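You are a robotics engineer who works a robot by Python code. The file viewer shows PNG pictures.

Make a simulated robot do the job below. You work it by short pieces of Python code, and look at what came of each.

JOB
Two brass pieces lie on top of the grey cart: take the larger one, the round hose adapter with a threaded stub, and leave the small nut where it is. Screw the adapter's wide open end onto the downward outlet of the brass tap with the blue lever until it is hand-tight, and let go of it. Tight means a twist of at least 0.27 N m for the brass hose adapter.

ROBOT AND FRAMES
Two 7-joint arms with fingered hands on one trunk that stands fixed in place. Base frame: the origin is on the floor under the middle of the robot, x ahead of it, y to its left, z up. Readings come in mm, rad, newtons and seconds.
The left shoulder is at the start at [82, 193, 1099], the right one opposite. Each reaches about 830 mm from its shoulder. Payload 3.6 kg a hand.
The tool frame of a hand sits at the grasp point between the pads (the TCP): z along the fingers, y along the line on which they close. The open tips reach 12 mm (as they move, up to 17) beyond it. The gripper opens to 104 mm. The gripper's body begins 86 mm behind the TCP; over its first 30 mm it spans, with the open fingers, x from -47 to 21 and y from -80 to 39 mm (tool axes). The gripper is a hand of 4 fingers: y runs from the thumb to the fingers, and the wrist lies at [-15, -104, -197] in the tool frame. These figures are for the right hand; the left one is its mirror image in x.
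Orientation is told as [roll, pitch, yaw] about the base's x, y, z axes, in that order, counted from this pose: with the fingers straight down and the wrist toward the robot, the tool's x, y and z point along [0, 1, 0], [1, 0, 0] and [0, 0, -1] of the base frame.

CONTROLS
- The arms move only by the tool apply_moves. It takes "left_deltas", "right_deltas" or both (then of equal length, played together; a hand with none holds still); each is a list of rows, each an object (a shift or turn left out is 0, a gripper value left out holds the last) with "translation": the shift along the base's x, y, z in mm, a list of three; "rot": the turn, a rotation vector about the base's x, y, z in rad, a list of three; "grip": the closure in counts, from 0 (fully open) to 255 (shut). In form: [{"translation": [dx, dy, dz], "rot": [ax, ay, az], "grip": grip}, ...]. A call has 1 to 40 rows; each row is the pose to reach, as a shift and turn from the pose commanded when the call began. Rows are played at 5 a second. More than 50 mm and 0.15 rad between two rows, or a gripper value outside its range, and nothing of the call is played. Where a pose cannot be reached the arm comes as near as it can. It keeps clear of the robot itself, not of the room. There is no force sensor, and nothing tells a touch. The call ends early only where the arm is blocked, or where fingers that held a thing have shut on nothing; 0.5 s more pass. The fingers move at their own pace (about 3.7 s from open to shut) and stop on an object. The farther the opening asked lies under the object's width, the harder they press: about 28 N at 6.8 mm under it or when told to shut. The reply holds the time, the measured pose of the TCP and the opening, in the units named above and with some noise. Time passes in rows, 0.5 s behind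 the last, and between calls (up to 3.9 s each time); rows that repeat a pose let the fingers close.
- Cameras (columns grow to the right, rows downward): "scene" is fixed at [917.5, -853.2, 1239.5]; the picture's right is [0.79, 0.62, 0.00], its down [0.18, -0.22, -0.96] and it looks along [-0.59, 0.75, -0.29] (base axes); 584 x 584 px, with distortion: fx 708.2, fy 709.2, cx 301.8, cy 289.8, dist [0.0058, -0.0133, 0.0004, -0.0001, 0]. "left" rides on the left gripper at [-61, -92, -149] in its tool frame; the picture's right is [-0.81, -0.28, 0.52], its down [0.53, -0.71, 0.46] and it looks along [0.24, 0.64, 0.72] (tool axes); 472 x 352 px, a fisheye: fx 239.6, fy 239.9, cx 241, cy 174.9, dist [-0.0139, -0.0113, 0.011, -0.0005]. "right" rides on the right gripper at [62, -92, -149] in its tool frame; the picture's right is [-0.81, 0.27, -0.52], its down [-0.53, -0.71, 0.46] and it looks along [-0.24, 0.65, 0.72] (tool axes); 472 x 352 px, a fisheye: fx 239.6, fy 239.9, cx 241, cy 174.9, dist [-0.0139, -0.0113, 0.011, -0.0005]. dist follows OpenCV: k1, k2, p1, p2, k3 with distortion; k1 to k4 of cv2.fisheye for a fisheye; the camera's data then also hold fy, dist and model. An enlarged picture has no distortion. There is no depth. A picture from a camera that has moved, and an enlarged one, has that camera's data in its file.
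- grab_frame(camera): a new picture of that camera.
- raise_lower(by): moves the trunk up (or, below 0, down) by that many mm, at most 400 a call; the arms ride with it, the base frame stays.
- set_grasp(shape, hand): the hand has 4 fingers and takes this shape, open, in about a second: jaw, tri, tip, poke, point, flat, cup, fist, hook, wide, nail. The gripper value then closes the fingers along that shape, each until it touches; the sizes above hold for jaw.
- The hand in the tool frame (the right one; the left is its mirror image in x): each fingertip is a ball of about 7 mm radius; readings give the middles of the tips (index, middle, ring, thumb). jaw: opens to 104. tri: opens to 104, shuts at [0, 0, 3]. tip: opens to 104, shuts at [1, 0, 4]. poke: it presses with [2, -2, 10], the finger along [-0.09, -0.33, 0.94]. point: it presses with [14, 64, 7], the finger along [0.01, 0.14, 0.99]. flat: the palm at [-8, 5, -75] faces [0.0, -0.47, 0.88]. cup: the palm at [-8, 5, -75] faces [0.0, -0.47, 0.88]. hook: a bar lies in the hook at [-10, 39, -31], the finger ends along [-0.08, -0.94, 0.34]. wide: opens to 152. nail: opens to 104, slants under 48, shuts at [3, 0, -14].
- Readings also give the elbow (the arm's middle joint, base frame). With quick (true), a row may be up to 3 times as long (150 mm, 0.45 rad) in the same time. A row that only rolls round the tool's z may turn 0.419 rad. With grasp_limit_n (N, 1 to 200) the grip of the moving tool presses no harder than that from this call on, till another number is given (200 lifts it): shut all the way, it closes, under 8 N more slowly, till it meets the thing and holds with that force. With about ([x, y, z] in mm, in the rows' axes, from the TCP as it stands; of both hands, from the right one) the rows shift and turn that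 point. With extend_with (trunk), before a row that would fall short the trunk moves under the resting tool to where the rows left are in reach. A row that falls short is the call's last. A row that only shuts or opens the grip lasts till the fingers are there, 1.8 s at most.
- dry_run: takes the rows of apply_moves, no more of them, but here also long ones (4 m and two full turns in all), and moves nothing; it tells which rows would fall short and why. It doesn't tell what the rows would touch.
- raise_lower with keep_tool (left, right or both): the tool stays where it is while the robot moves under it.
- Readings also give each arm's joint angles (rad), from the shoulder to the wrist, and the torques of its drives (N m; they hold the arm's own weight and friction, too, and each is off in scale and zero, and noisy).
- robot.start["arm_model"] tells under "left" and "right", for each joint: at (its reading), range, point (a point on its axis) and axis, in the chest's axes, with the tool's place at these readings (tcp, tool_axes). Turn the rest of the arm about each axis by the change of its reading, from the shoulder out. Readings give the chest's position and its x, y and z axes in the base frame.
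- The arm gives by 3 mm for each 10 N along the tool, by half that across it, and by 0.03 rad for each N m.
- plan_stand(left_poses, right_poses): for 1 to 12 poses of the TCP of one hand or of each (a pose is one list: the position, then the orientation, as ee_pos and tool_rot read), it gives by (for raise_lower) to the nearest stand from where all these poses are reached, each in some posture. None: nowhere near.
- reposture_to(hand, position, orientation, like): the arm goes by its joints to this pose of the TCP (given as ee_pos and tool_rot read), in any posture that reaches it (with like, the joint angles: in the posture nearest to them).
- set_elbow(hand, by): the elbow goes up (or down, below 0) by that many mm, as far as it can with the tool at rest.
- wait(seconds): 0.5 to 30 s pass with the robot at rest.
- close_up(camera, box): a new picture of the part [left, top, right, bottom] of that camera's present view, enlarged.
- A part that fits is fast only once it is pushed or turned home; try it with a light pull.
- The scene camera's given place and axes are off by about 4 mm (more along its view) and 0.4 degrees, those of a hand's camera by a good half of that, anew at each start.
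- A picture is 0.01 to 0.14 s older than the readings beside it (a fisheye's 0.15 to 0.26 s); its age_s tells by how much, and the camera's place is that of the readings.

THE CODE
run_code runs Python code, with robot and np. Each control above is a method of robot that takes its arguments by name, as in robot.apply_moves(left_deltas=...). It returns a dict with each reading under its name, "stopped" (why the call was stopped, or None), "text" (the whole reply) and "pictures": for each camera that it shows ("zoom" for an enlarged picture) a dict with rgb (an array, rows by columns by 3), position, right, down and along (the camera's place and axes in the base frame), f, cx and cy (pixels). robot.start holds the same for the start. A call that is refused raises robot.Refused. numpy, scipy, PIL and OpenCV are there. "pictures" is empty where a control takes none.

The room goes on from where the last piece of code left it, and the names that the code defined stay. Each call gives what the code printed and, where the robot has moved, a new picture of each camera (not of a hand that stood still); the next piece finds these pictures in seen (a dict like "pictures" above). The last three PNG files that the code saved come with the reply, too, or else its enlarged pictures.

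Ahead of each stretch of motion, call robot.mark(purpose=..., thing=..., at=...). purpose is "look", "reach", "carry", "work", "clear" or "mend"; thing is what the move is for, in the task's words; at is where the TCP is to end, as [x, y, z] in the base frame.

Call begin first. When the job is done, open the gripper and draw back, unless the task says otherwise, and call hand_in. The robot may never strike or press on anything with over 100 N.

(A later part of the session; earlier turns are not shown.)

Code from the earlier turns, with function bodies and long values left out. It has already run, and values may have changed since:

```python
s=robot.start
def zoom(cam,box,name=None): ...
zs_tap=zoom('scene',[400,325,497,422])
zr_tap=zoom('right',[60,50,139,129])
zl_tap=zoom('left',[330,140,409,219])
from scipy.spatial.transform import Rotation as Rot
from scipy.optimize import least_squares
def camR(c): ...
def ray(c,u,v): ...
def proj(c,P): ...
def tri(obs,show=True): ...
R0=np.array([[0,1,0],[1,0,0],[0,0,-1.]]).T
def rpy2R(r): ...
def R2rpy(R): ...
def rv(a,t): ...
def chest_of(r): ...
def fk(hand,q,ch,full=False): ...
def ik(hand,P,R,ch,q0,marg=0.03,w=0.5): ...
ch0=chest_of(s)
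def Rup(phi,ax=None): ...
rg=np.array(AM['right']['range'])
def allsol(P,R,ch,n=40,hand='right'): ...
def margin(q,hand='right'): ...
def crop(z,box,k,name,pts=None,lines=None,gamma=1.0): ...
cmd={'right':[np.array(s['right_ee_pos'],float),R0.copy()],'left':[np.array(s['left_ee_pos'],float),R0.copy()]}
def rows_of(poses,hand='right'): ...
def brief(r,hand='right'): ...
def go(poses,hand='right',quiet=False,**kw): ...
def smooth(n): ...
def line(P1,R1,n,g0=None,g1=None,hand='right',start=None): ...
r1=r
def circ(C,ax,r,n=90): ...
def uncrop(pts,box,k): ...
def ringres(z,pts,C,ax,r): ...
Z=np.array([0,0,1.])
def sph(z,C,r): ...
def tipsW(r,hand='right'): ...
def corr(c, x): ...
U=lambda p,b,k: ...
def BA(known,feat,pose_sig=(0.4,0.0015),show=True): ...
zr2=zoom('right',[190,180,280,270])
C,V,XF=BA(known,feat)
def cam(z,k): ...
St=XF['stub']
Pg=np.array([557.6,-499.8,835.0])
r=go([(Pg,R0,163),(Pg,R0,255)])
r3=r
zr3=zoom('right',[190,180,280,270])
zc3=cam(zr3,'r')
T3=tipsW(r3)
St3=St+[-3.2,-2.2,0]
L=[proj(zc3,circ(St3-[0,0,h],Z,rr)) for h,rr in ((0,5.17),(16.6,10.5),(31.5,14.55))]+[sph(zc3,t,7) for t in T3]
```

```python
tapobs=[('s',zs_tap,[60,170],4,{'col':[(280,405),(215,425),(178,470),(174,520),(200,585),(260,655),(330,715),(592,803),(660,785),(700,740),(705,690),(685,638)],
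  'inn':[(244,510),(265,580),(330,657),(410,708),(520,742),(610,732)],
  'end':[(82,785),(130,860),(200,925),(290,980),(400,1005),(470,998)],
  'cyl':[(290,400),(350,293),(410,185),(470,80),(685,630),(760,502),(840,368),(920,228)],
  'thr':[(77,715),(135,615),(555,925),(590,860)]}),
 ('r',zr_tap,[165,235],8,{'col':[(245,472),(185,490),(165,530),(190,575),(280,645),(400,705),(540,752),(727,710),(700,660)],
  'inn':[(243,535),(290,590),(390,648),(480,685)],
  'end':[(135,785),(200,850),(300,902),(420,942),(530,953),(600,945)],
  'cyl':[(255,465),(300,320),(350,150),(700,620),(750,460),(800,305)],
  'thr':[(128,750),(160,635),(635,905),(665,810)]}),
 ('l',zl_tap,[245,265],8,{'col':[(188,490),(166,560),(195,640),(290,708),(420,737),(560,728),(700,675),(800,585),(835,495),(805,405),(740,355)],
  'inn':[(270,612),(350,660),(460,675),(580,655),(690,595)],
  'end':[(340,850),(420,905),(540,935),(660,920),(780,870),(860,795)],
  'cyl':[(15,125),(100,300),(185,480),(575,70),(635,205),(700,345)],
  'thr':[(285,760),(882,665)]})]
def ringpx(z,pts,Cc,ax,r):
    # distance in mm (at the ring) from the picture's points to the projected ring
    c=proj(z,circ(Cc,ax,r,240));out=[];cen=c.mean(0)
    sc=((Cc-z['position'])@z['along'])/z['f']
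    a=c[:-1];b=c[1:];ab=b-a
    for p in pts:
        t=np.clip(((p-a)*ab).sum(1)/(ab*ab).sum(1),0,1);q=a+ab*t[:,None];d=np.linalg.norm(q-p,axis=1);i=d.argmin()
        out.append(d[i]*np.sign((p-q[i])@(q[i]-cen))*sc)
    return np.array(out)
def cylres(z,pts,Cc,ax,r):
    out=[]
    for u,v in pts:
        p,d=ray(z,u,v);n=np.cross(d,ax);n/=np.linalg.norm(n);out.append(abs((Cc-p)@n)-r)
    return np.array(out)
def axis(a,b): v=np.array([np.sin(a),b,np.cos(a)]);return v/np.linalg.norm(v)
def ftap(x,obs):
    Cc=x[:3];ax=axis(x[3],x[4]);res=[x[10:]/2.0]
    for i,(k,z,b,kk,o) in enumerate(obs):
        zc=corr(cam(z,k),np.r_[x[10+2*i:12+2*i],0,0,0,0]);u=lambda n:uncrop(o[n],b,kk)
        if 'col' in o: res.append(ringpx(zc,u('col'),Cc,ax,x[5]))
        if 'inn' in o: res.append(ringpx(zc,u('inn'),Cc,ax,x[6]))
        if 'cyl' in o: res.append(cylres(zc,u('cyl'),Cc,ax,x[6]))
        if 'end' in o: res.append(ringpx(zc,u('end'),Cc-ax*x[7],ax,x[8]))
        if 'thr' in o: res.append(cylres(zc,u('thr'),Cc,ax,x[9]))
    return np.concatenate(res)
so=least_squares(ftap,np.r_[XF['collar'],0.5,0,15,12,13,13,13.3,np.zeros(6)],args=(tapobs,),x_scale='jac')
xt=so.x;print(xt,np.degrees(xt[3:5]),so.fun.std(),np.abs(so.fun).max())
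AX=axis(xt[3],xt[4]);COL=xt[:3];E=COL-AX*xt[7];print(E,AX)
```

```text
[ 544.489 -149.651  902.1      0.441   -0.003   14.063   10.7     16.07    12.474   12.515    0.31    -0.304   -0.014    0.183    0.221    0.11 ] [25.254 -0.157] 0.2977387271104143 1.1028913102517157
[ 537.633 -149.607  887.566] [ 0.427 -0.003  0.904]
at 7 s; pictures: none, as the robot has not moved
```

```python
i=6
for k,z,b,kk,o in tapobs:
    for n in ('col','inn','cyl','end','thr'):
        print(k,n,so.fun[i:i+len(o[n])].round(2));i+=len(o[n])
for i,((k,z,b,kk,o),w,nm) in enumerate(zip(tapobs,(250,125,125),'abc')):
    zc=corr(cam(z,k),np.r_[xt[10+2*i:12+2*i],0,0,0,0])
    crop(z,[b[0],b[1],b[0]+w,b[1]+w+10],kk,nm+'.png',lines=[proj(zc,circ(COL-AX*h,AX,rr)) for h,rr in ((0,xt[5]),(0,xt[6]),(-25,xt[6]),(xt[7],xt[8]))],gamma=0.6)
```

```text
s col [-0.38 -0.23  0.07  0.26  0.28  0.13  0.24  0.33  0.27  0.08 -0.1  -0.37]
s inn [-0.17 -0.25 -0.15 -0.18 -0.21 -0.04]
s cyl [0.25 0.29 0.36 0.36 0.14 0.11 0.13 0.01]
s end [-0.15 -0.27 -0.23 -0.05 -0.23 -0.29]
s thr [-0.17 -0.21  0.18  0.03]
r col [-0.2  -0.44  0.15  0.38  0.36  0.35  0.5  -0.31 -0.31]
r inn [-0.44 -0.93 -1.1  -0.99]
r cyl [ 0.08  0.06  0.16  0.33  0.1  -0.05]
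r end [ 0.32  0.43  0.22  0.09 -0.3  -0.19]
r thr [-0.04  0.09  0.06 -0.07]
l col [-0.49 -0.17 -0.03  0.04  0.11  0.18  0.11 -0.05  0.07  0.12 -0.05]
l inn [-0.19 -0.3  -0.4  -0.43 -0.41]
l cyl [0.33 0.34 0.46 0.26 0.24 0.33]
l end [ 0.07  0.23  0.48  0.19 -0.05 -0.23]
l thr [0.12 0.01]
at 7 s; pictures: a.png, b.png, c.png
```

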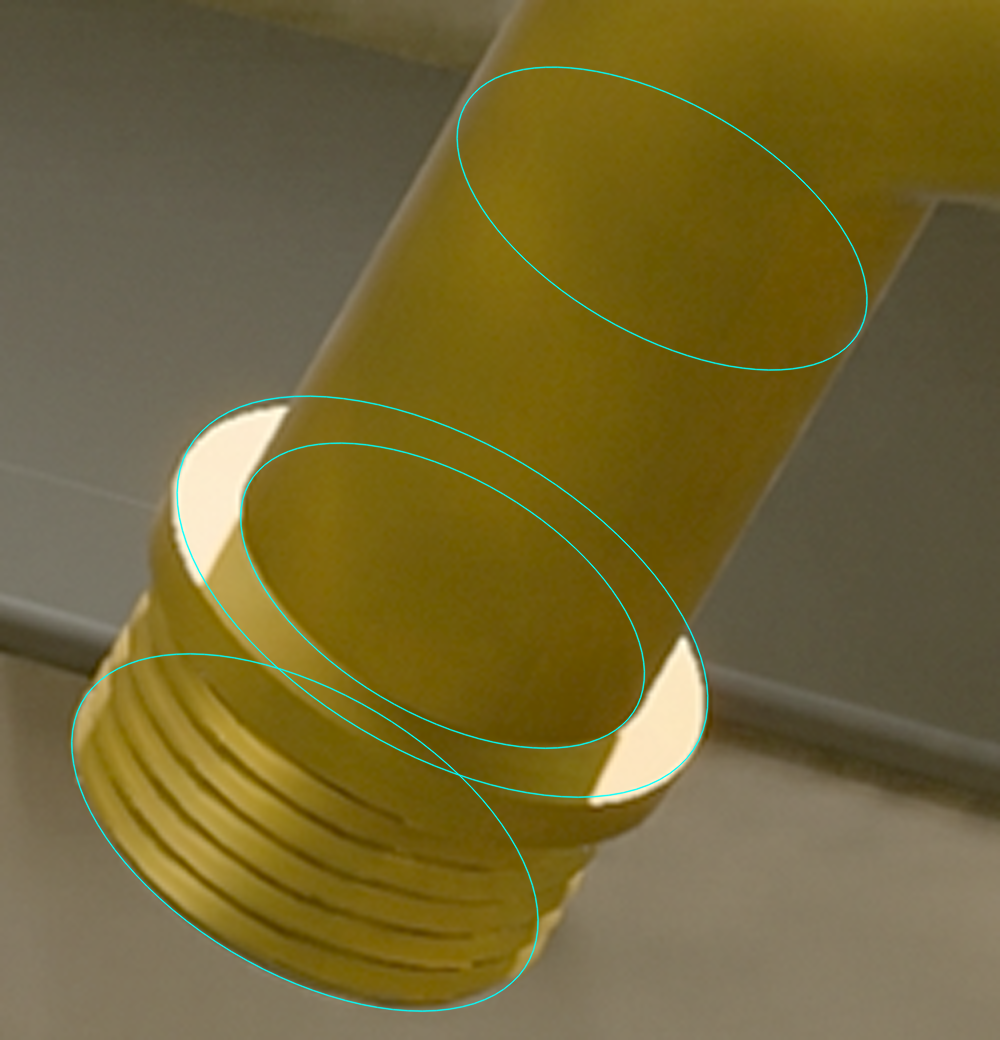

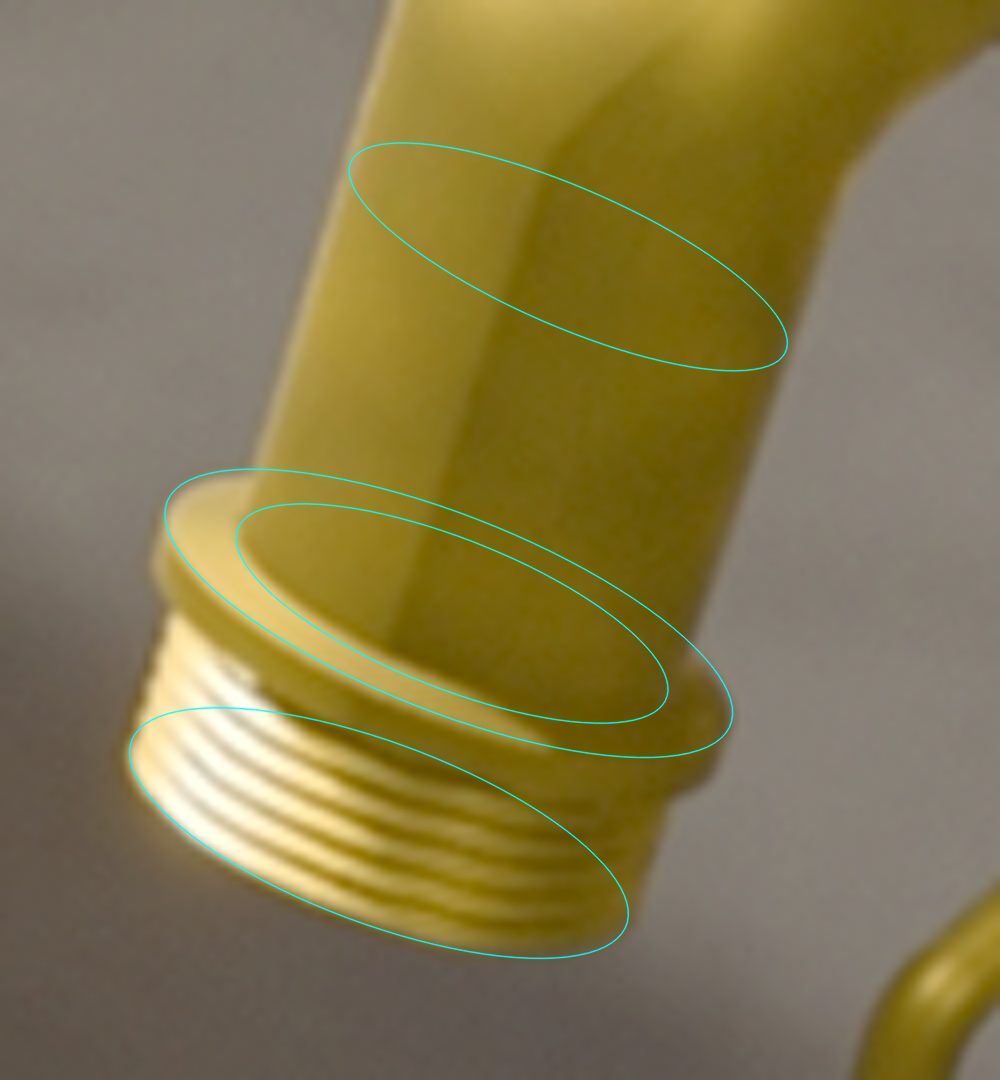

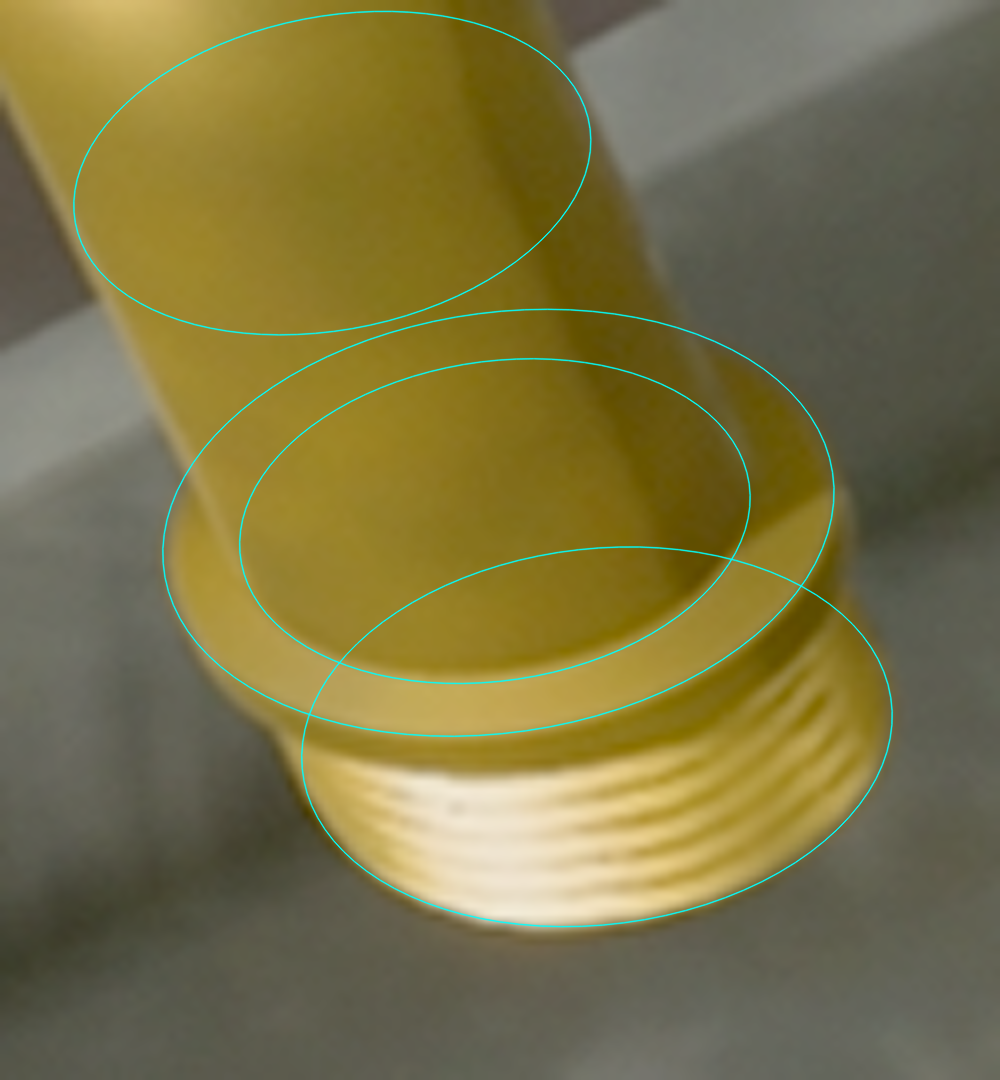

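```python
AX=axis(np.radians(25.1),0);E=np.array([537.7,-149.6,887.6])
PH0=np.radians(-70)
Ppre=E-AX*40;Rpre=Rup(PH0)
qn=np.array(r3['right_joint angles']);ch=chest_of(r3)
qa,e=ik('right',np.array([550,-490,930.]),R0,ch,qn);print(qa,e)
qb,e=ik('right',Ppre-AX*15,Rpre,ch,np.array([0.85,0.1,-0.7,1.1,-2.0,-1.5,-1.7]));print(qb,e)
for t in np.linspace(0,1,13):
    P,R,pts,_=fk('right',qa+(qb-qa)*t,ch,True)
    print(round(t,2),P.round(),'z',R[:,2].round(2),'y',R[:,1].round(2),'elb',pts[3].round(),'wr',pts[5].round(),'cam',(P+R@[62,-92,-149]).round())
print(Rot.from_matrix(Rpre@R0.T).as_rotvec())
```

```text
[ 0.04   1.919  0.288  1.487  1.882 -0.695  0.028] 0.0012966309828289025
[ 0.87   0.016 -0.685  0.934 -2.051 -1.697 -1.693] 0.0007776309839629877
0.0 [ 550. -490.  930.] z [-0. -0. -1.] y [ 1. -0. -0.] elb [ 163. -483. 1184.] wr [ 446. -505. 1127.] cam [ 458. -428. 1079.]
0.08 [ 496. -589.  880.] z [-0.1  -0.28 -0.96] y [ 0.99  0.03 -0.11] elb [ 135. -498. 1145.] wr [ 413. -552. 1084.] cam [ 416. -491. 1016.]
0.17 [ 434. -666.  829.] z [-0.23 -0.51 -0.83] y [ 0.96  0.04 -0.29] elb [ 113. -504. 1101.] wr [ 382. -582. 1030.] cam [ 369. -540.  949.]
0.25 [ 373. -717.  781.] z [-0.35 -0.69 -0.64] y [ 0.87  0.02 -0.5 ] elb [  96. -502. 1054.] wr [ 356. -595.  967.] cam [ 323. -572.  885.]
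0.33 [ 324. -743.  740.] z [-0.41 -0.82 -0.4 ] y [ 0.72 -0.02 -0.7 ] elb [  87. -491. 1006.] wr [ 338. -589.  900.] cam [ 284. -584.  827.]
0.42 [ 296. -746.  707.] z [-0.38 -0.91 -0.16] y [ 0.52 -0.07 -0.85] elb [  84. -472.  959.] wr [ 328. -564.  834.] cam [ 258. -578.  777.]
0.5 [ 294. -726.  684.] z [-0.26 -0.96  0.08] y [ 0.3  -0.16 -0.94] elb [  88. -446.  915.] wr [ 327. -523.  772.] cam [ 248. -554.  738.]
0.58 [ 317. -684.  672.] z [-0.07 -0.96  0.28] y [ 0.11 -0.28 -0.95] elb [  99. -412.  877.] wr [ 335. -466.  718.] cam [ 256. -513.  710.]
0.67 [ 362. -619.  672.] z [ 0.15 -0.88  0.44] y [-0.01 -0.45 -0.89] elb [ 114. -373.  845.] wr [ 348. -396.  677.] cam [ 279. -454.  693.]
0.75 [ 418. -530.  688.] z [ 0.35 -0.73  0.58] y [-0.03 -0.63 -0.78] elb [ 133. -329.  822.] wr [ 366. -316.  650.] cam [ 310. -379.  688.]
0.83 [ 472. -417.  721.] z [ 0.49 -0.51  0.7 ] y [ 0.04 -0.79 -0.61] elb [ 154. -280.  808.] wr [ 384. -228.  640.] cam [ 341. -288.  695.]
0.92 [ 508. -287.  772.] z [ 0.52 -0.26  0.82] y [ 0.18 -0.9  -0.39] elb [ 175. -230.  803.] wr [ 400. -138.  646.] cam [ 363. -188.  713.]
1.0 [ 514. -150.  838.] z [0.42 0.   0.91] y [ 0.31 -0.94 -0.15] elb [ 195. -179.  808.] wr [411. -46. 668.] cam [370. -84. 741.]
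[ 2.33  -1.632 -0.519]
at 7 s; pictures: none, as the robot has not moved
```

```python
import time
def track(poses,q,ch,sub=4,W=None):
    Q=[];P0,Rc=fk('right',q,ch)
    for p in poses:
        w=Rot.from_matrix(p[1]@Rc.T).as_rotvec()
        for t in np.arange(1,sub+1)/sub:
            q,e=ik('right',P0+(p[0]-P0)*t,Rot.from_rotvec(w*t).as_matrix()@Rc,ch,q,w=1.0)
        P0,Rc=p[0],p[1];Q.append(np.r_[q,e])
    return np.array(Q)
print(track(line([560,-498,905],R0,12,start=[np.array(s['right_ee_pos']),R0]),np.array(s['right_joint angles']),ch0)[-1],r1['right_joint angles'])
BOX={'cart':([285,-850,0],[860,-395,842]),'tub':([295,-340,0],[665,30,615]),'post':([690,-200,0],[790,-100,1010]),
 'riser':([620,-185,600],[700,-105,965]),'tapbody':([560,-172,920],[690,-128,992]),'lever':([585,-165,975],[612,-70,995]),
 'cooler':([250,100,500],[900,700,1100]),'cbox':([330,40,680],[520,130,810]),'lhand':([340,-70,1180],[570,70,1450]),
 'torso':([-150,-130,750],[150,130,1250]),'head':([100,-90,1200],[330,90,1500])}
BL=np.array([b[0] for b in BOX.values()],float);BH=np.array([b[1] for b in BOX.values()],float)
HS=np.array([[0,0,2,18],[0,22,-5,18],[0,-22,-5,16],[-5,40,-40,28],[0,-35,-45,24],[-12,0,-80,48],[-15,-45,-120,48],[-15,-72,-155,48],[62,-92,-149,30]],float)
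def spheres(q,ch):
    P,R,pts,_=fk('right',q,ch,True)
    c=np.r_[HS[:,:3]@R.T+P,[pts[5],pts[5]*.66+pts[3]*.34,pts[5]*.33+pts[3]*.67,pts[3]]]
    return c,np.r_[HS[:,3],55,65,65,65],P,R,pts
def clear(c,rad):
    d=np.maximum(BL[None]-c[:,None],c[:,None]-BH[None])
    D=np.linalg.norm(np.maximum(d,0),axis=2)+np.minimum(d.max(2),0)-rad[:,None]
    t=np.clip((c-E)@AX,12,60);ds=np.linalg.norm(c-E-np.outer(t,AX),axis=1)-16-rad
    return np.c_[D,ds]
NAMES=list(BOX)+['spout']
qa,_=ik('right',np.array([556,-498,885.]),R0,ch,qn)
qb,_=ik('right',Ppre-AX*18,Rpre,ch,qb)
N=14
def fpath(x):
    Q=np.r_[[qa],x.reshape(-1,7),[qb]];res=[np.diff(Q,axis=0).ravel()*1.0,np.diff(Q,2,axis=0).ravel()*3];PP=[];RR=[]
    for i,q in enumerate(Q):
        c,rad,P,R,pts=spheres(q,ch);PP.append(P);RR.append(R.ravel())
        D=clear(c,rad);need=np.full(D.shape[1],55.);need[NAMES.index('torso')]=10
        if i>=N-1: need[-1]=35
        res.append(np.maximum(0,need-D).ravel()*0.03)
        res.append([max(0,q[5]+0.65)*2]);res.append(np.maximum(0,0.3-np.minimum(q-rg[:,0],rg[:,1]-q))*3)
    res+= [np.diff(PP,axis=0).ravel()*0.008,np.diff(PP,2,axis=0).ravel()*0.02,np.diff(RR,axis=0).ravel()*1.0]
    return np.concatenate(res)
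qm,_=ik('right',np.array([520,-330,1000.]),Rot.from_rotvec(0.5*Rot.from_matrix(Rpre@R0.T).as_rotvec()).as_matrix()@R0,ch,(qa+qb)/2);print(qm,_)
t0=time.time()
x0=np.array([qa+(qb-qa)*t+np.array([0.9,-0.2,-0.3,0.5,0,0,0])*np.sin(np.pi*t) for t in np.arange(1,N+1)/(N+1)]).ravel()
so=least_squares(fpath,x0,max_nfev=30);print(so.cost,time.time()-t0)
Qp=np.r_[[qa],so.x.reshape(-1,7),[qb]]
def report(Q):
  for q in Q:
    c,rad,P,R,pts=spheres(q[:7],ch);D=clear(c,rad);D[:,NAMES.index('torso')]+=40;i,j=np.unravel_index(D.argmin(),D.shape)
    print(q.round(2),P.round(),'z',R[:,2].round(1),'y',R[:,1].round(1),'elb',pts[3].round(),'wr',pts[5].round(),NAMES[j],i,round(D.min()))
report(Qp)
```

```text
[-0.077  1.953  0.302  1.429  1.966 -0.609 -0.038  0.   ] [-0.091, 1.939, 0.33, 1.421, 1.95, -0.625, -0.037]
[ 0.39   1.861 -0.516  2.105 -1.301 -0.924 -2.301] 0.03655788583855546
7.793076355727991 9.518521547317505
[-0.14  1.93  0.33  1.44  1.93 -0.58 -0.03] [ 556. -498.  885.] z [-0. -0. -1.] y [ 1. -0.  0.] elb [ 178. -481. 1171.] wr [ 452. -513. 1082.] cart 0 23
[ 0.19  1.68  0.29  1.57  1.65 -0.7  -0.14] [ 539. -509.  923.] z [ 0.1 -0.1 -1. ] y [1.  0.1 0.1] elb [ 122. -502. 1128.] wr [ 410. -520. 1105.] cart 0 61
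[ 0.53  1.44  0.24  1.66  1.37 -0.9  -0.26] [ 537. -517.  953.] z [ 0.3 -0.2 -0.9] y [0.9 0.3 0.2] elb [ 108. -502. 1064.] wr [ 391. -514. 1122.] cart 0 91
[ 0.84  1.21  0.19  1.72  1.08 -1.15 -0.39] [ 548. -520.  977.] z [ 0.3 -0.4 -0.9] y [0.9 0.3 0.2] elb [ 137. -486. 1006.] wr [ 395. -493. 1137.] cart 0 115
[ 1.11  0.99  0.14  1.73  0.77 -1.4  -0.55] [ 565. -517.  998.] z [ 0.3 -0.5 -0.8] y [0.9 0.3 0.1] elb [ 191. -455.  970.] wr [ 415. -462. 1154.] cart 12 94
[ 1.3   0.78  0.09  1.72  0.45 -1.6  -0.71] [ 579. -508. 1014.] z [ 0.2 -0.7 -0.7] y [ 0.9  0.3 -0. ] elb [ 249. -414.  955.] wr [ 444. -422. 1170.] cart 12 54
[ 1.41  0.59  0.05  1.71  0.11 -1.73 -0.89] [ 586. -492. 1023.] z [ 0.1 -0.8 -0.6] y [ 1.   0.2 -0.2] elb [ 292. -368.  948.] wr [ 472. -374. 1175.] cart 12 45
[ 1.4   0.44  0.01  1.75 -0.23 -1.76 -1.05] [ 582. -470. 1022.] z [ 0.  -0.9 -0.5] y [ 0.9  0.2 -0.3] elb [ 309. -325.  930.] wr [ 488. -318. 1157.] cart 12 48
[ 1.29  0.34 -0.06  1.82 -0.53 -1.73 -1.2 ] [ 567. -446. 1012.] z [-0.  -1.  -0.2] y [ 0.9  0.  -0.4] elb [ 298. -293.  897.] wr [ 488. -262. 1113.] cart 12 51
[ 1.13  0.3  -0.17  1.91 -0.78 -1.66 -1.32] [ 544. -420.  996.] z [-0.  -1.   0.1] y [ 0.8 -0.1 -0.5] elb [ 263. -280.  860.] wr [ 473. -215. 1049.] cart 12 54
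[ 0.94  0.31 -0.29  1.95 -1.01 -1.59 -1.42] [ 519. -391.  975.] z [ 0.  -0.9  0.4] y [ 0.8 -0.2 -0.6] elb [ 216. -281.  831.] wr [ 445. -180.  976.] spout 9 54
[ 0.8   0.33 -0.41  1.92 -1.24 -1.54 -1.5 ] [ 500. -357.  950.] z [ 0.1 -0.8  0.6] y [ 0.7 -0.4 -0.6] elb [ 174. -283.  814.] wr [ 418. -155.  903.] spout 7 47
[ 0.74  0.31 -0.51  1.79 -1.46 -1.53 -1.56] [ 493. -316.  922.] z [ 0.2 -0.6  0.8] y [ 0.5 -0.6 -0.6] elb [ 156. -273.  806.] wr [ 405. -129.  837.] spout 6 50
[ 0.75  0.23 -0.59  1.56 -1.67 -1.57 -1.61] [ 496. -266.  895.] z [ 0.3 -0.4  0.9] y [ 0.4 -0.7 -0.5] elb [ 159. -247.  801.] wr [407. -98. 778.] spout 5 57
[ 0.8   0.12 -0.64  1.27 -1.87 -1.63 -1.65] [ 504. -210.  866.] z [ 0.3 -0.2  0.9] y [ 0.4 -0.9 -0.4] elb [ 174. -213.  801.] wr [412. -68. 721.] spout 2 37
[ 0.87  0.01 -0.69  0.92 -2.05 -1.7  -1.68] [ 513. -150.  835.] z [0.4 0.  0.9] y [ 0.3 -0.9 -0.1] elb [ 195. -178.  808.] wr [410. -46. 666.] tub 9 -4
at 7 s; pictures: none, as the robot has not moved
```

```python
from scipy.interpolate import CubicSpline
from scipy.spatial.transform import RotationSpline
del BOX['tub']
BOX.update({'tubN':([292,-340,0],[312,30,612]),'tubF':([640,-340,0],[660,30,612]),'tubL':([292,5,0],[660,30,612]),'tubR':([292,-340,0],[660,-315,612])})
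BL=np.array([b[0] for b in BOX.values()],float);BH=np.array([b[1] for b in BOX.values()],float);NAMES=list(BOX)+['spout']
def resample(Ps,Rs,dmax=38,amax=0.125,ease=4):
    Ps=np.array(Ps);Rr=Rot.from_matrix(np.array(Rs))
    ds=np.maximum(np.linalg.norm(np.diff(Ps,axis=0),axis=1)/dmax,(Rr[1:]*Rr[:-1].inv()).magnitude()/amax)
    u=np.r_[0,np.cumsum(ds)];n=int(np.ceil(u[-1]))+ease
    v=np.minimum(1,np.minimum((np.arange(n)+1)/(ease+1),(n-np.arange(n))/(ease+1)));t=np.cumsum(v)/v.sum()*u[-1];t[-1]=u[-1]
    cs=CubicSpline(u,Ps,bc_type='natural');rs=RotationSpline(u,Rr)
    return [(cs(a),rs(a).as_matrix()) for a in t]
w=Rot.from_matrix(Rpre@R0.T).as_rotvec()
way=[(cmd['right'][0],0),([555,-499,865],0.01),([551,-496,900],0.05),([545,-488,945],0.16),([535,-465,985],0.34),([522,-425,992],0.52),([505,-370,960],0.70),([495,-295,905],0.86),([500,-215,858],0.965),(Ppre-AX*4+[0,-14,0],0.998),(Ppre,1)]
pathA=resample([a for a,b in way],[Rot.from_rotvec(w*b).as_matrix()@R0 for a,b in way]);print(len(pathA))
QA=track(pathA,qn,ch);report(QA)
d=robot.dry_run(right_deltas=rows_of(pathA));print(d['text'])
```

```text
29
[-0.29  1.93  0.37  1.4   1.97 -0.47 -0.06  0.  ] [ 557. -500.  842.] z [ 0.  0. -1.] y [ 1. -0.  0.] elb [ 190. -480. 1157.] wr [ 452. -515. 1039.] cart 0 -20
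[-0.23  1.92  0.36  1.42  1.96 -0.5  -0.06  0.  ] [ 556. -499.  857.] z [ 0.  0. -1.] y [ 1. -0.  0.] elb [ 182. -482. 1160.] wr [ 449. -517. 1053.] cart 0 -5
[-0.14  1.87  0.36  1.44  1.95 -0.56 -0.06  0.  ] [ 553. -498.  881.] z [ 0.   0.1 -1. ] y [ 1. -0.  0.] elb [ 167. -488. 1158.] wr [ 441. -522. 1072.] cart 0 19
[-0.03  1.77  0.37  1.46  1.96 -0.62 -0.07  0.  ] [ 550. -495.  908.] z [ 0.1  0.1 -1. ] y [ 1.  -0.   0.1] elb [ 144. -496. 1144.] wr [ 425. -534. 1089.] cart 0 46
[ 0.06  1.67  0.4   1.48  1.97 -0.66 -0.07  0.  ] [ 547. -492.  929.] z [ 0.2  0.2 -1. ] y [ 1.  -0.1  0.2] elb [ 124. -502. 1122.] wr [ 409. -546. 1096.] cart 0 67
[ 0.11  1.57  0.44  1.49  1.98 -0.68 -0.07  0.  ] [ 546. -489.  942.] z [ 0.2  0.3 -0.9] y [ 1.  -0.1  0.2] elb [ 110. -504. 1100.] wr [ 395. -555. 1094.] cart 0 80
[ 0.14  1.49  0.48  1.51  2.   -0.69 -0.07  0.  ] [ 544. -485.  952.] z [ 0.3  0.4 -0.9] y [ 0.9 -0.2  0.3] elb [  99. -504. 1077.] wr [ 382. -562. 1087.] cart 0 91
[ 0.15  1.4   0.53  1.53  2.01 -0.68 -0.06  0.  ] [ 541. -481.  963.] z [ 0.4  0.5 -0.8] y [ 0.9 -0.2  0.3] elb [  88. -502. 1054.] wr [ 370. -566. 1078.] cart 0 101
[ 0.17  1.32  0.56  1.56  2.04 -0.67 -0.05  0.  ] [ 539. -475.  973.] z [ 0.4  0.5 -0.7] y [ 0.9 -0.3  0.4] elb [  79. -498. 1032.] wr [ 358. -567. 1067.] cart 2 110
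[ 0.18  1.24  0.59  1.6   2.07 -0.63 -0.05  0.  ] [ 536. -469.  981.] z [ 0.5  0.6 -0.6] y [ 0.9 -0.3  0.4] elb [  70. -492. 1010.] wr [ 347. -565. 1052.] cart 2 118
[ 0.2   1.15  0.6   1.64  2.1  -0.59 -0.04  0.  ] [ 534. -461.  988.] z [ 0.6  0.6 -0.5] y [ 0.8 -0.4  0.4] elb [  63. -484.  987.] wr [ 338. -559. 1036.] cart 10 117
[ 0.22  1.07  0.6   1.68  2.13 -0.55 -0.05  0.  ] [ 531. -453.  992.] z [ 0.6  0.7 -0.4] y [ 0.8 -0.4  0.4] elb [  57. -473.  963.] wr [ 331. -549. 1016.] cart 10 98
[ 0.25  0.97  0.59  1.73  2.16 -0.5  -0.06  0.  ] [ 528. -443.  994.] z [ 0.6  0.7 -0.3] y [ 0.7 -0.5  0.4] elb [  52. -459.  937.] wr [ 325. -537.  995.] cart 10 78
[ 0.28  0.86  0.58  1.77  2.19 -0.46 -0.08  0.  ] [ 525. -433.  994.] z [ 0.7  0.7 -0.2] y [ 0.7 -0.6  0.4] elb [  49. -439.  909.] wr [ 320. -521.  971.] cart 10 57
[ 0.32  0.74  0.56  1.8   2.21 -0.44 -0.12  0.  ] [ 521. -422.  991.] z [ 0.7  0.7 -0.1] y [ 0.7 -0.6  0.4] elb [  49. -414.  880.] wr [ 317. -502.  946.] cart 10 35
[ 0.36  0.6   0.56  1.83  2.23 -0.43 -0.18  0.  ] [ 517. -410.  986.] z [0.7 0.7 0.1] y [ 0.6 -0.7  0.4] elb [  52. -380.  850.] wr [ 315. -480.  919.] cart 10 15
[ 0.4   0.44  0.56  1.85  2.26 -0.44 -0.24  0.  ] [ 513. -397.  979.] z [0.7 0.7 0.2] y [ 0.6 -0.7  0.4] elb [  58. -340.  824.] wr [ 315. -455.  891.] cart 9 -6
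[ 0.44  0.28  0.57  1.85  2.29 -0.48 -0.32  0.  ] [ 508. -384.  970.] z [0.7 0.6 0.3] y [ 0.5 -0.8  0.3] elb [  66. -295.  804.] wr [ 316. -427.  864.] cart 9 -33
[ 0.48  0.12  0.58  1.84  2.33 -0.53 -0.41  0.  ] [ 505. -369.  959.] z [0.7 0.6 0.4] y [ 0.5 -0.8  0.3] elb [  77. -247.  791.] wr [ 320. -397.  836.] cart 9 -57
[ 0.52 -0.03  0.61  1.81  2.38 -0.6  -0.49  0.  ] [ 502. -353.  947.] z [0.7 0.5 0.5] y [ 0.5 -0.9  0.2] elb [  88. -200.  786.] wr [ 325. -364.  810.] cart 9 -24
[ 0.56 -0.17  0.63  1.77  2.44 -0.68 -0.58  0.  ] [ 499. -334.  933.] z [0.7 0.4 0.6] y [ 0.4 -0.9  0.2] elb [ 100. -155.  789.] wr [ 333. -328.  784.] cart 5 -5
[ 0.6  -0.31  0.66  1.7   2.5  -0.78 -0.67  0.  ] [ 497. -312.  917.] z [0.6 0.4 0.7] y [ 0.4 -0.9  0.1] elb [ 112. -115.  797.] wr [ 341. -287.  758.] torso 12 -40
[ 0.59 -0.37  0.6   1.61  2.7  -0.86 -0.85  0.  ] [ 494. -285.  898.] z [0.6 0.3 0.8] y [ 0.4 -0.9  0.1] elb [111. -94. 803.] wr [ 352. -239.  732.] torso 12 -61
[ 0.63 -0.37  0.56  1.43  2.83 -1.01 -0.94 19.21] [ 498. -263.  875.] z [0.5 0.2 0.8] y [ 0.4 -0.9  0. ] elb [123. -93. 805.] wr [ 368. -207.  701.] torso 12 -52
[ 0.8  -0.37  0.66  1.07  2.83 -1.3  -0.98 43.49] [ 515. -236.  841.] z [0.4 0.2 0.9] y [ 0.4 -0.9  0. ] elb [172. -96. 816.] wr [ 403. -171.  659.] torso 12 -3
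[ 1.   -0.37  0.78  0.67  2.83 -1.57 -1.06 44.27] [ 531. -198.  822.] z [0.4 0.1 0.9] y [ 0.3 -0.9 -0. ] elb [224. -98. 837.] wr [ 435. -111.  640.] tubN 10 43
[ 1.09 -0.37  0.83  0.47  2.83 -1.69 -1.13 39.5 ] [ 538. -171.  822.] z [0.4 0.  0.9] y [ 0.3 -0.9 -0.1] elb [246. -99. 850.] wr [446. -73. 642.] tubL 9 29
[ 1.13 -0.37  0.84  0.37  2.83 -1.75 -1.17 38.32] [ 540. -153.  825.] z [0.4 0.  0.9] y [ 0.3 -0.9 -0.1] elb [257. -99. 857.] wr [450. -52. 647.] tubL 9 12
[ 1.15 -0.37  0.85  0.32  2.83 -1.78 -1.19 38.29] [ 541. -144.  827.] z [0.4 0.  0.9] y [ 0.3 -1.  -0.1] elb [261. -99. 861.] wr [451. -42. 650.] tubL 9 5
right hand would fall short: row 24, 25, 26, 27, 28, 29 (row 24: the arm would meet the robot's body; short by 18.0 mm and 0.052 rad; another posture of the arm reaches the last pose; with extend_with the robot looks for a place from which the rows are in reach)
right fingertips at the last pose, as now bent (base frame): [[519.0, -167.0, 857.0], [535.0, -163.0, 849.0], [514.0, -134.0, 789.0], [515.0, -132.0, 857.0]]
at 7 s; pictures: scene
```

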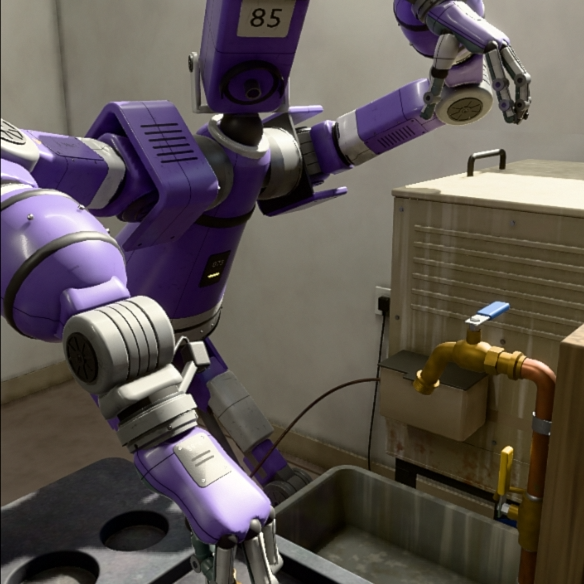

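```python
qb,_=ik('right',Ppre-AX*5+[0,-15,0],Rpre,ch,qb)
N=12
def fpath(x):
    Q=np.r_[[qa],x.reshape(-1,7),[qb]];res=[np.diff(Q,axis=0).ravel()*1.5,np.diff(Q,2,axis=0).ravel()*3];PP=[];RR=[]
    for i,q in enumerate(Q):
        c,rad,P,R,pts=spheres(q,ch);PP.append(P);RR.append(R.ravel())
        D=clear(c,rad);need=np.full(D.shape,75.);need[:,NAMES.index('torso')]=10;need[:,-5:-1]=25
        if i>=N-1: need[:,-1]=35
        if i<2: need[:,0]=40
        if 0<i<=N: res.append(np.maximum(0,need-D).ravel()*0.03)
        res.append([max(0,q[5]+0.6)*2]);res.append(np.maximum(0,0.3-np.minimum(q-rg[:,0],rg[:,1]-q))*3)
    res+= [np.diff(PP,axis=0).ravel()*0.008,np.diff(PP,2,axis=0).ravel()*0.02,np.diff(RR,axis=0).ravel()*1.0]
    return np.concatenate(res)
x0=CubicSpline(np.linspace(0,1,len(Qp)),Qp)(np.arange(1,N+1)/(N+1)).ravel()
so=least_squares(fpath,x0,max_nfev=40);print(so.cost)
Qp2=np.r_[[qa],so.x.reshape(-1,7),[qb]];report(Qp2)
F=[fk('right',q,ch) for q in Qp2]
pathA=resample([cmd['right'][0]]+[f[0] for f in F]+[Ppre],[R0]+[f[1] for f in F]+[Rpre],dmax=40,amax=0.135,ease=3);print(len(pathA))
QA=track(pathA,qn,ch);report(QA)
d=robot.dry_run(right_deltas=rows_of(pathA));print(d['text'])
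```

```text
9] [ 538. -528.  986.] z [ 0.3 -0.3 -0.9] y [0.9 0.3 0.2] elb [ 110. -503. 1070.] wr [ 387. -515. 1151.] cart 0 124
[ 0.93  1.22  0.22  1.73  1.03 -1.21 -0.44] [ 546. -536. 1028.] z [ 0.3 -0.5 -0.8] y [0.9 0.3 0.2] elb [ 143. -488. 1015.] wr [ 384. -494. 1176.] cart 12 159
[ 1.21  0.99  0.18  1.77  0.7  -1.46 -0.61] [ 557. -535. 1063.] z [ 0.3 -0.6 -0.7] y [0.9 0.3 0.1] elb [ 204. -456.  983.] wr [ 396. -461. 1200.] cart 12 98
[ 1.41  0.77  0.14  1.78  0.34 -1.65 -0.8 ] [ 564. -525. 1089.] z [ 0.2 -0.7 -0.6] y [1.  0.3 0.1] elb [ 265. -411.  973.] wr [ 417. -418. 1219.] cart 12 67
[ 1.5   0.55  0.13  1.82 -0.04 -1.76 -1.  ] [ 563. -503. 1101.] z [ 0.1 -0.8 -0.5] y [ 1.   0.2 -0. ] elb [ 310. -357.  963.] wr [ 436. -365. 1223.] cart 12 62
[ 1.45  0.36  0.09  1.91 -0.41 -1.77 -1.19] [ 549. -474. 1094.] z [ 0.  -0.9 -0.4] y [ 1.   0.1 -0.2] elb [ 324. -305.  937.] wr [ 447. -304. 1199.] cart 12 65
[ 1.3   0.26 -0.01  2.01 -0.72 -1.73 -1.35] [ 524. -441. 1072.] z [-0.1 -1.  -0.1] y [ 0.9 -0.  -0.3] elb [ 303. -271.  893.] wr [ 446. -243. 1143.] cart 12 69
[ 1.08  0.23 -0.17  2.07 -1.   -1.67 -1.48] [ 496. -404. 1038.] z [-0.1 -1.   0.2] y [ 0.8 -0.2 -0.5] elb [ 255. -259.  847.] wr [ 436. -190. 1063.] cart 12 74
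[ 0.88  0.24 -0.33  2.03 -1.26 -1.63 -1.57] [ 476. -361.  997.] z [-0.  -0.9  0.5] y [ 0.7 -0.4 -0.6] elb [ 200. -257.  817.] wr [ 420. -147.  968.] spout 7 67
[ 0.77  0.24 -0.49  1.79 -1.55 -1.61 -1.64] [ 477. -308.  947.] z [ 0.1 -0.6  0.8] y [ 0.5 -0.6 -0.6] elb [ 168. -252.  804.] wr [ 416. -112.  858.] spout 6 38
[ 0.78  0.17 -0.6   1.43 -1.82 -1.63 -1.68] [ 495. -241.  897.] z [ 0.3 -0.3  0.9] y [ 0.4 -0.8 -0.4] elb [ 170. -230.  801.] wr [417. -85. 757.] spout 5 50
[ 0.86  0.06 -0.67  1.   -2.04 -1.66 -1.71] [ 519. -165.  847.] z [0.4 0.  0.9] y [ 0.3 -0.9 -0.1] elb [ 192. -192.  806.] wr [415. -61. 677.] spout 0 23
34
[-0.28  1.94  0.37  1.41  1.97 -0.47 -0.05  0.  ] [ 558. -499.  845.] z [-0.  0. -1.] y [ 1. -0. -0.] elb [ 191. -479. 1160.] wr [ 454. -514. 1042.] cart 0 -17
[-0.21  1.94  0.35  1.42  1.95 -0.53 -0.03  0.  ] [ 558. -498.  865.] z [-0.  0. -1.] y [ 1. -0. -0.] elb [ 186. -480. 1166.] wr [ 454. -513. 1063.] cart 0 3
[-0.1   1.91  0.32  1.45  1.91 -0.59 -0.03  0.  ] [ 555. -499.  892.] z [ 0. -0. -1.] y [1. 0. 0.] elb [ 173. -483. 1171.] wr [ 449. -513. 1089.] cart 0 30
[ 0.1   1.81  0.27  1.52  1.78 -0.65 -0.09  0.  ] [ 546. -508.  922.] z [ 0.1 -0.1 -1. ] y [1.  0.1 0.1] elb [ 142. -494. 1159.] wr [ 427. -518. 1111.] cart 0 60
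[ 0.33  1.64  0.25  1.59  1.59 -0.77 -0.18  0.  ] [ 538. -518.  948.] z [ 0.2 -0.2 -1. ] y [1.  0.2 0.2] elb [ 115. -503. 1121.] wr [ 404. -522. 1126.] cart 0 86
[ 0.42  1.52  0.34  1.64  1.43 -0.88 -0.25  0.  ] [ 537. -525.  974.] z [ 0.3 -0.2 -0.9] y [0.9 0.3 0.2] elb [ 107. -504. 1089.] wr [ 391. -519. 1143.] cart 0 112
[ 0.44  1.49  0.4   1.68  1.32 -0.92 -0.29  0.  ] [ 540. -531.  999.] z [ 0.3 -0.3 -0.9] y [0.9 0.3 0.2] elb [ 105. -504. 1082.] wr [ 385. -510. 1159.] cart 0 138
[ 0.44  1.51  0.42  1.72  1.22 -0.91 -0.28  0.  ] [ 545. -535. 1025.] z [ 0.3 -0.4 -0.8] y [0.9 0.3 0.2] elb [ 106. -504. 1090.] wr [ 383. -496. 1174.] cart 0 163
[ 0.42  1.61  0.4   1.75  1.12 -0.89 -0.2   0.  ] [ 553. -536. 1050.] z [ 0.3 -0.5 -0.8] y [0.9 0.3 0.2] elb [ 111. -504. 1119.] wr [ 390. -475. 1190.] cart 0 188
[ 0.36  1.76  0.4   1.77  1.03 -0.9  -0.07  0.  ] [ 560. -533. 1073.] z [ 0.3 -0.7 -0.7] y [0.9 0.3 0.1] elb [ 121. -497. 1161.] wr [ 403. -448. 1207.] cart 0 211
[ 0.29  1.9   0.41  1.79  0.98 -0.97  0.06  0.  ] [ 564. -523. 1090.] z [ 0.2 -0.7 -0.6] y [1.  0.3 0. ] elb [ 138. -483. 1200.] wr [ 418. -415. 1220.] cart 0 229
[ 0.22  2.03  0.43  1.81  0.94 -1.07  0.16  0.  ] [ 564. -509. 1100.] z [ 0.2 -0.8 -0.6] y [ 1.   0.2 -0. ] elb [ 157. -466. 1231.] wr [ 433. -378. 1225.] cart 0 239
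[ 0.17  2.14  0.43  1.85  0.92 -1.18  0.24  0.  ] [ 559. -492. 1101.] z [ 0.1 -0.9 -0.5] y [ 1.   0.1 -0.1] elb [ 175. -448. 1253.] wr [ 442. -342. 1217.] lhand 9 217
[ 0.12  2.23  0.42  1.9   0.89 -1.29  0.3   0.  ] [ 550. -476. 1095.] z [ 0.  -0.9 -0.4] y [ 1.   0.1 -0.2] elb [ 193. -431. 1269.] wr [ 446. -308. 1201.] lhand 9 183
[ 0.06  2.32  0.41  1.95  0.88 -1.39  0.35  0.  ] [ 540. -461. 1087.] z [-0.  -1.  -0.3] y [ 1.   0.  -0.2] elb [ 211. -413. 1280.] wr [ 448. -279. 1180.] lhand 9 154
[ 0.01  2.4   0.4   1.99  0.88 -1.49  0.38  0.  ] [ 529. -447. 1077.] z [-0.1 -1.  -0.2] y [ 1.  -0.  -0.3] elb [ 231. -394. 1287.] wr [ 447. -254. 1155.] lhand 9 130
[-0.05  2.48  0.39  2.03  0.89 -1.58  0.4   0.  ] [ 518. -434. 1066.] z [-0.1 -1.  -0.1] y [ 0.9 -0.1 -0.4] elb [ 251. -374. 1289.] wr [ 445. -232. 1129.] lhand 9 115
[-0.13  2.54  0.4   2.05  0.89 -1.68  0.39  0.  ] [ 508. -421. 1055.] z [-0.1 -1.   0.1] y [ 0.9 -0.1 -0.4] elb [ 271. -360. 1282.] wr [ 442. -213. 1101.] lhand 9 108
[-0.25  2.54  0.47  2.07  0.85 -1.82  0.34  0.  ] [ 499. -408. 1043.] z [-0.1 -1.   0.2] y [ 0.9 -0.2 -0.5] elb [ 291. -359. 1261.] wr [ 437. -195. 1072.] tapbody 7 93
[-0.37  2.54  0.54  2.07  0.81 -1.96  0.27  0.  ] [ 490. -395. 1030.] z [-0.1 -1.   0.3] y [ 0.8 -0.2 -0.5] elb [ 310. -358. 1236.] wr [ 432. -180. 1043.] tapbody 7 80
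[-0.41  2.54  0.53  2.09  0.77 -1.98  0.2  21.23] [ 488. -396. 1019.] z [-0.  -0.9  0.3] y [ 0.8 -0.2 -0.6] elb [ 315. -358. 1226.] wr [ 425. -181. 1025.] tapbody 7 80
[-0.45  2.54  0.51  2.09  0.74 -1.98  0.11 45.26] [ 489. -398. 1008.] z [ 0.  -0.9  0.4] y [ 0.7 -0.3 -0.7] elb [ 319. -358. 1216.] wr [ 421. -185. 1008.] tapbody 7 82
[-0.5   2.54  0.5   2.07  0.69 -1.98  0.02 69.13] [ 493. -400.  997.] z [ 0.1 -0.9  0.5] y [ 0.6 -0.3 -0.7] elb [ 325. -358. 1204.] wr [ 419. -189.  989.] spout 9 84
[-0.56  2.54  0.5   2.04  0.63 -1.98 -0.09 92.65] [ 501. -401.  984.] z [ 0.2 -0.8  0.5] y [ 0.6 -0.3 -0.7] elb [ 331. -359. 1189.] wr [ 421. -194.  969.] cart 3 68
[ -0.64   2.54   0.51   1.99   0.55  -1.98  -0.22 115.42] [ 514. -401.  971.] z [ 0.2 -0.8  0.6] y [ 0.5 -0.4 -0.8] elb [ 337. -358. 1170.] wr [ 425. -197.  946.] cart 3 51
[ -0.73   2.54   0.54   1.91   0.44  -1.98  -0.36 136.9 ] [ 533. -396.  957.] z [ 0.3 -0.7  0.6] y [ 0.5 -0.4 -0.8] elb [ 343. -358. 1146.] wr [ 432. -200.  920.] cart 3 34
[ -1.12   2.54   0.88   1.55   0.02  -1.98  -0.74 154.92] [ 589. -369.  922.] z [ 0.4 -0.6  0.7] y [ 0.5 -0.5 -0.7] elb [ 346. -351. 1048.] wr [ 478. -189.  848.] cart 3 11
[ -1.12   2.54   0.85   1.58  -0.06  -1.98  -0.86 165.38] [ 594. -353.  927.] z [ 0.4 -0.5  0.8] y [ 0.5 -0.6 -0.6] elb [ 345. -352. 1048.] wr [ 468. -189.  842.] cart 3 20
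[ -1.12   2.54   0.81   1.61  -0.17  -1.98  -1.02 175.74] [ 598. -333.  931.] z [ 0.5 -0.3  0.8] y [ 0.5 -0.7 -0.6] elb [ 345. -353. 1047.] wr [ 455. -191.  834.] cart 3 33
[ -1.12   2.54   0.76   1.64  -0.3   -1.98  -1.2  184.8 ] [ 598. -306.  933.] z [ 0.6 -0.1  0.8] y [ 0.5 -0.7 -0.5] elb [ 344. -353. 1046.] wr [ 438. -195.  822.] spout 6 48
[ -1.12   2.54   0.71   1.68  -0.44  -1.98  -1.41 191.71] [ 595. -274.  934.] z [0.7 0.1 0.7] y [ 0.5 -0.8 -0.3] elb [ 343. -354. 1045.] wr [ 422. -198.  814.] spout 6 45
[ -1.12   2.54   0.71   1.71  -0.52  -1.98  -1.54 195.93] [ 591. -249.  938.] z [0.7 0.2 0.7] y [ 0.5 -0.8 -0.3] elb [ 343. -354. 1045.] wr [ 413. -193.  815.] tapbody 4 36
[ -1.12   2.54   0.73   1.74  -0.57  -1.98  -1.61 199.07] [ 590. -234.  945.] z [0.7 0.2 0.7] y [ 0.5 -0.8 -0.2] elb [ 344. -354. 1045.] wr [ 411. -186.  820.] tapbody 4 23
[ -1.12   2.54   0.74   1.75  -0.59  -1.98  -1.64 200.72] [ 589. -226.  950.] z [0.7 0.2 0.7] y [ 0.5 -0.8 -0.2] elb [ 344. -354. 1046.] wr [ 410. -181.  823.] tapbody 4 17
right hand would fall short: row 21, 22, 23, 24, 25, 26, 27, 28, 29, 30, 31, 32, 33, 34 (row 21: joint 2, 6 at its end (1 is at the shoulder); short by 10.0 mm and 0.052 rad; another posture of the arm reaches the last pose; with extend_with the robot looks for a place from which the rows are in reach)
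right fingertips at the last pose, as now bent (base frame): [[519.0, -167.0, 857.0], [535.0, -163.0, 849.0], [514.0, -134.0, 789.0], [515.0, -132.0, 857.0]]
at 7 s; pictures: scene
```

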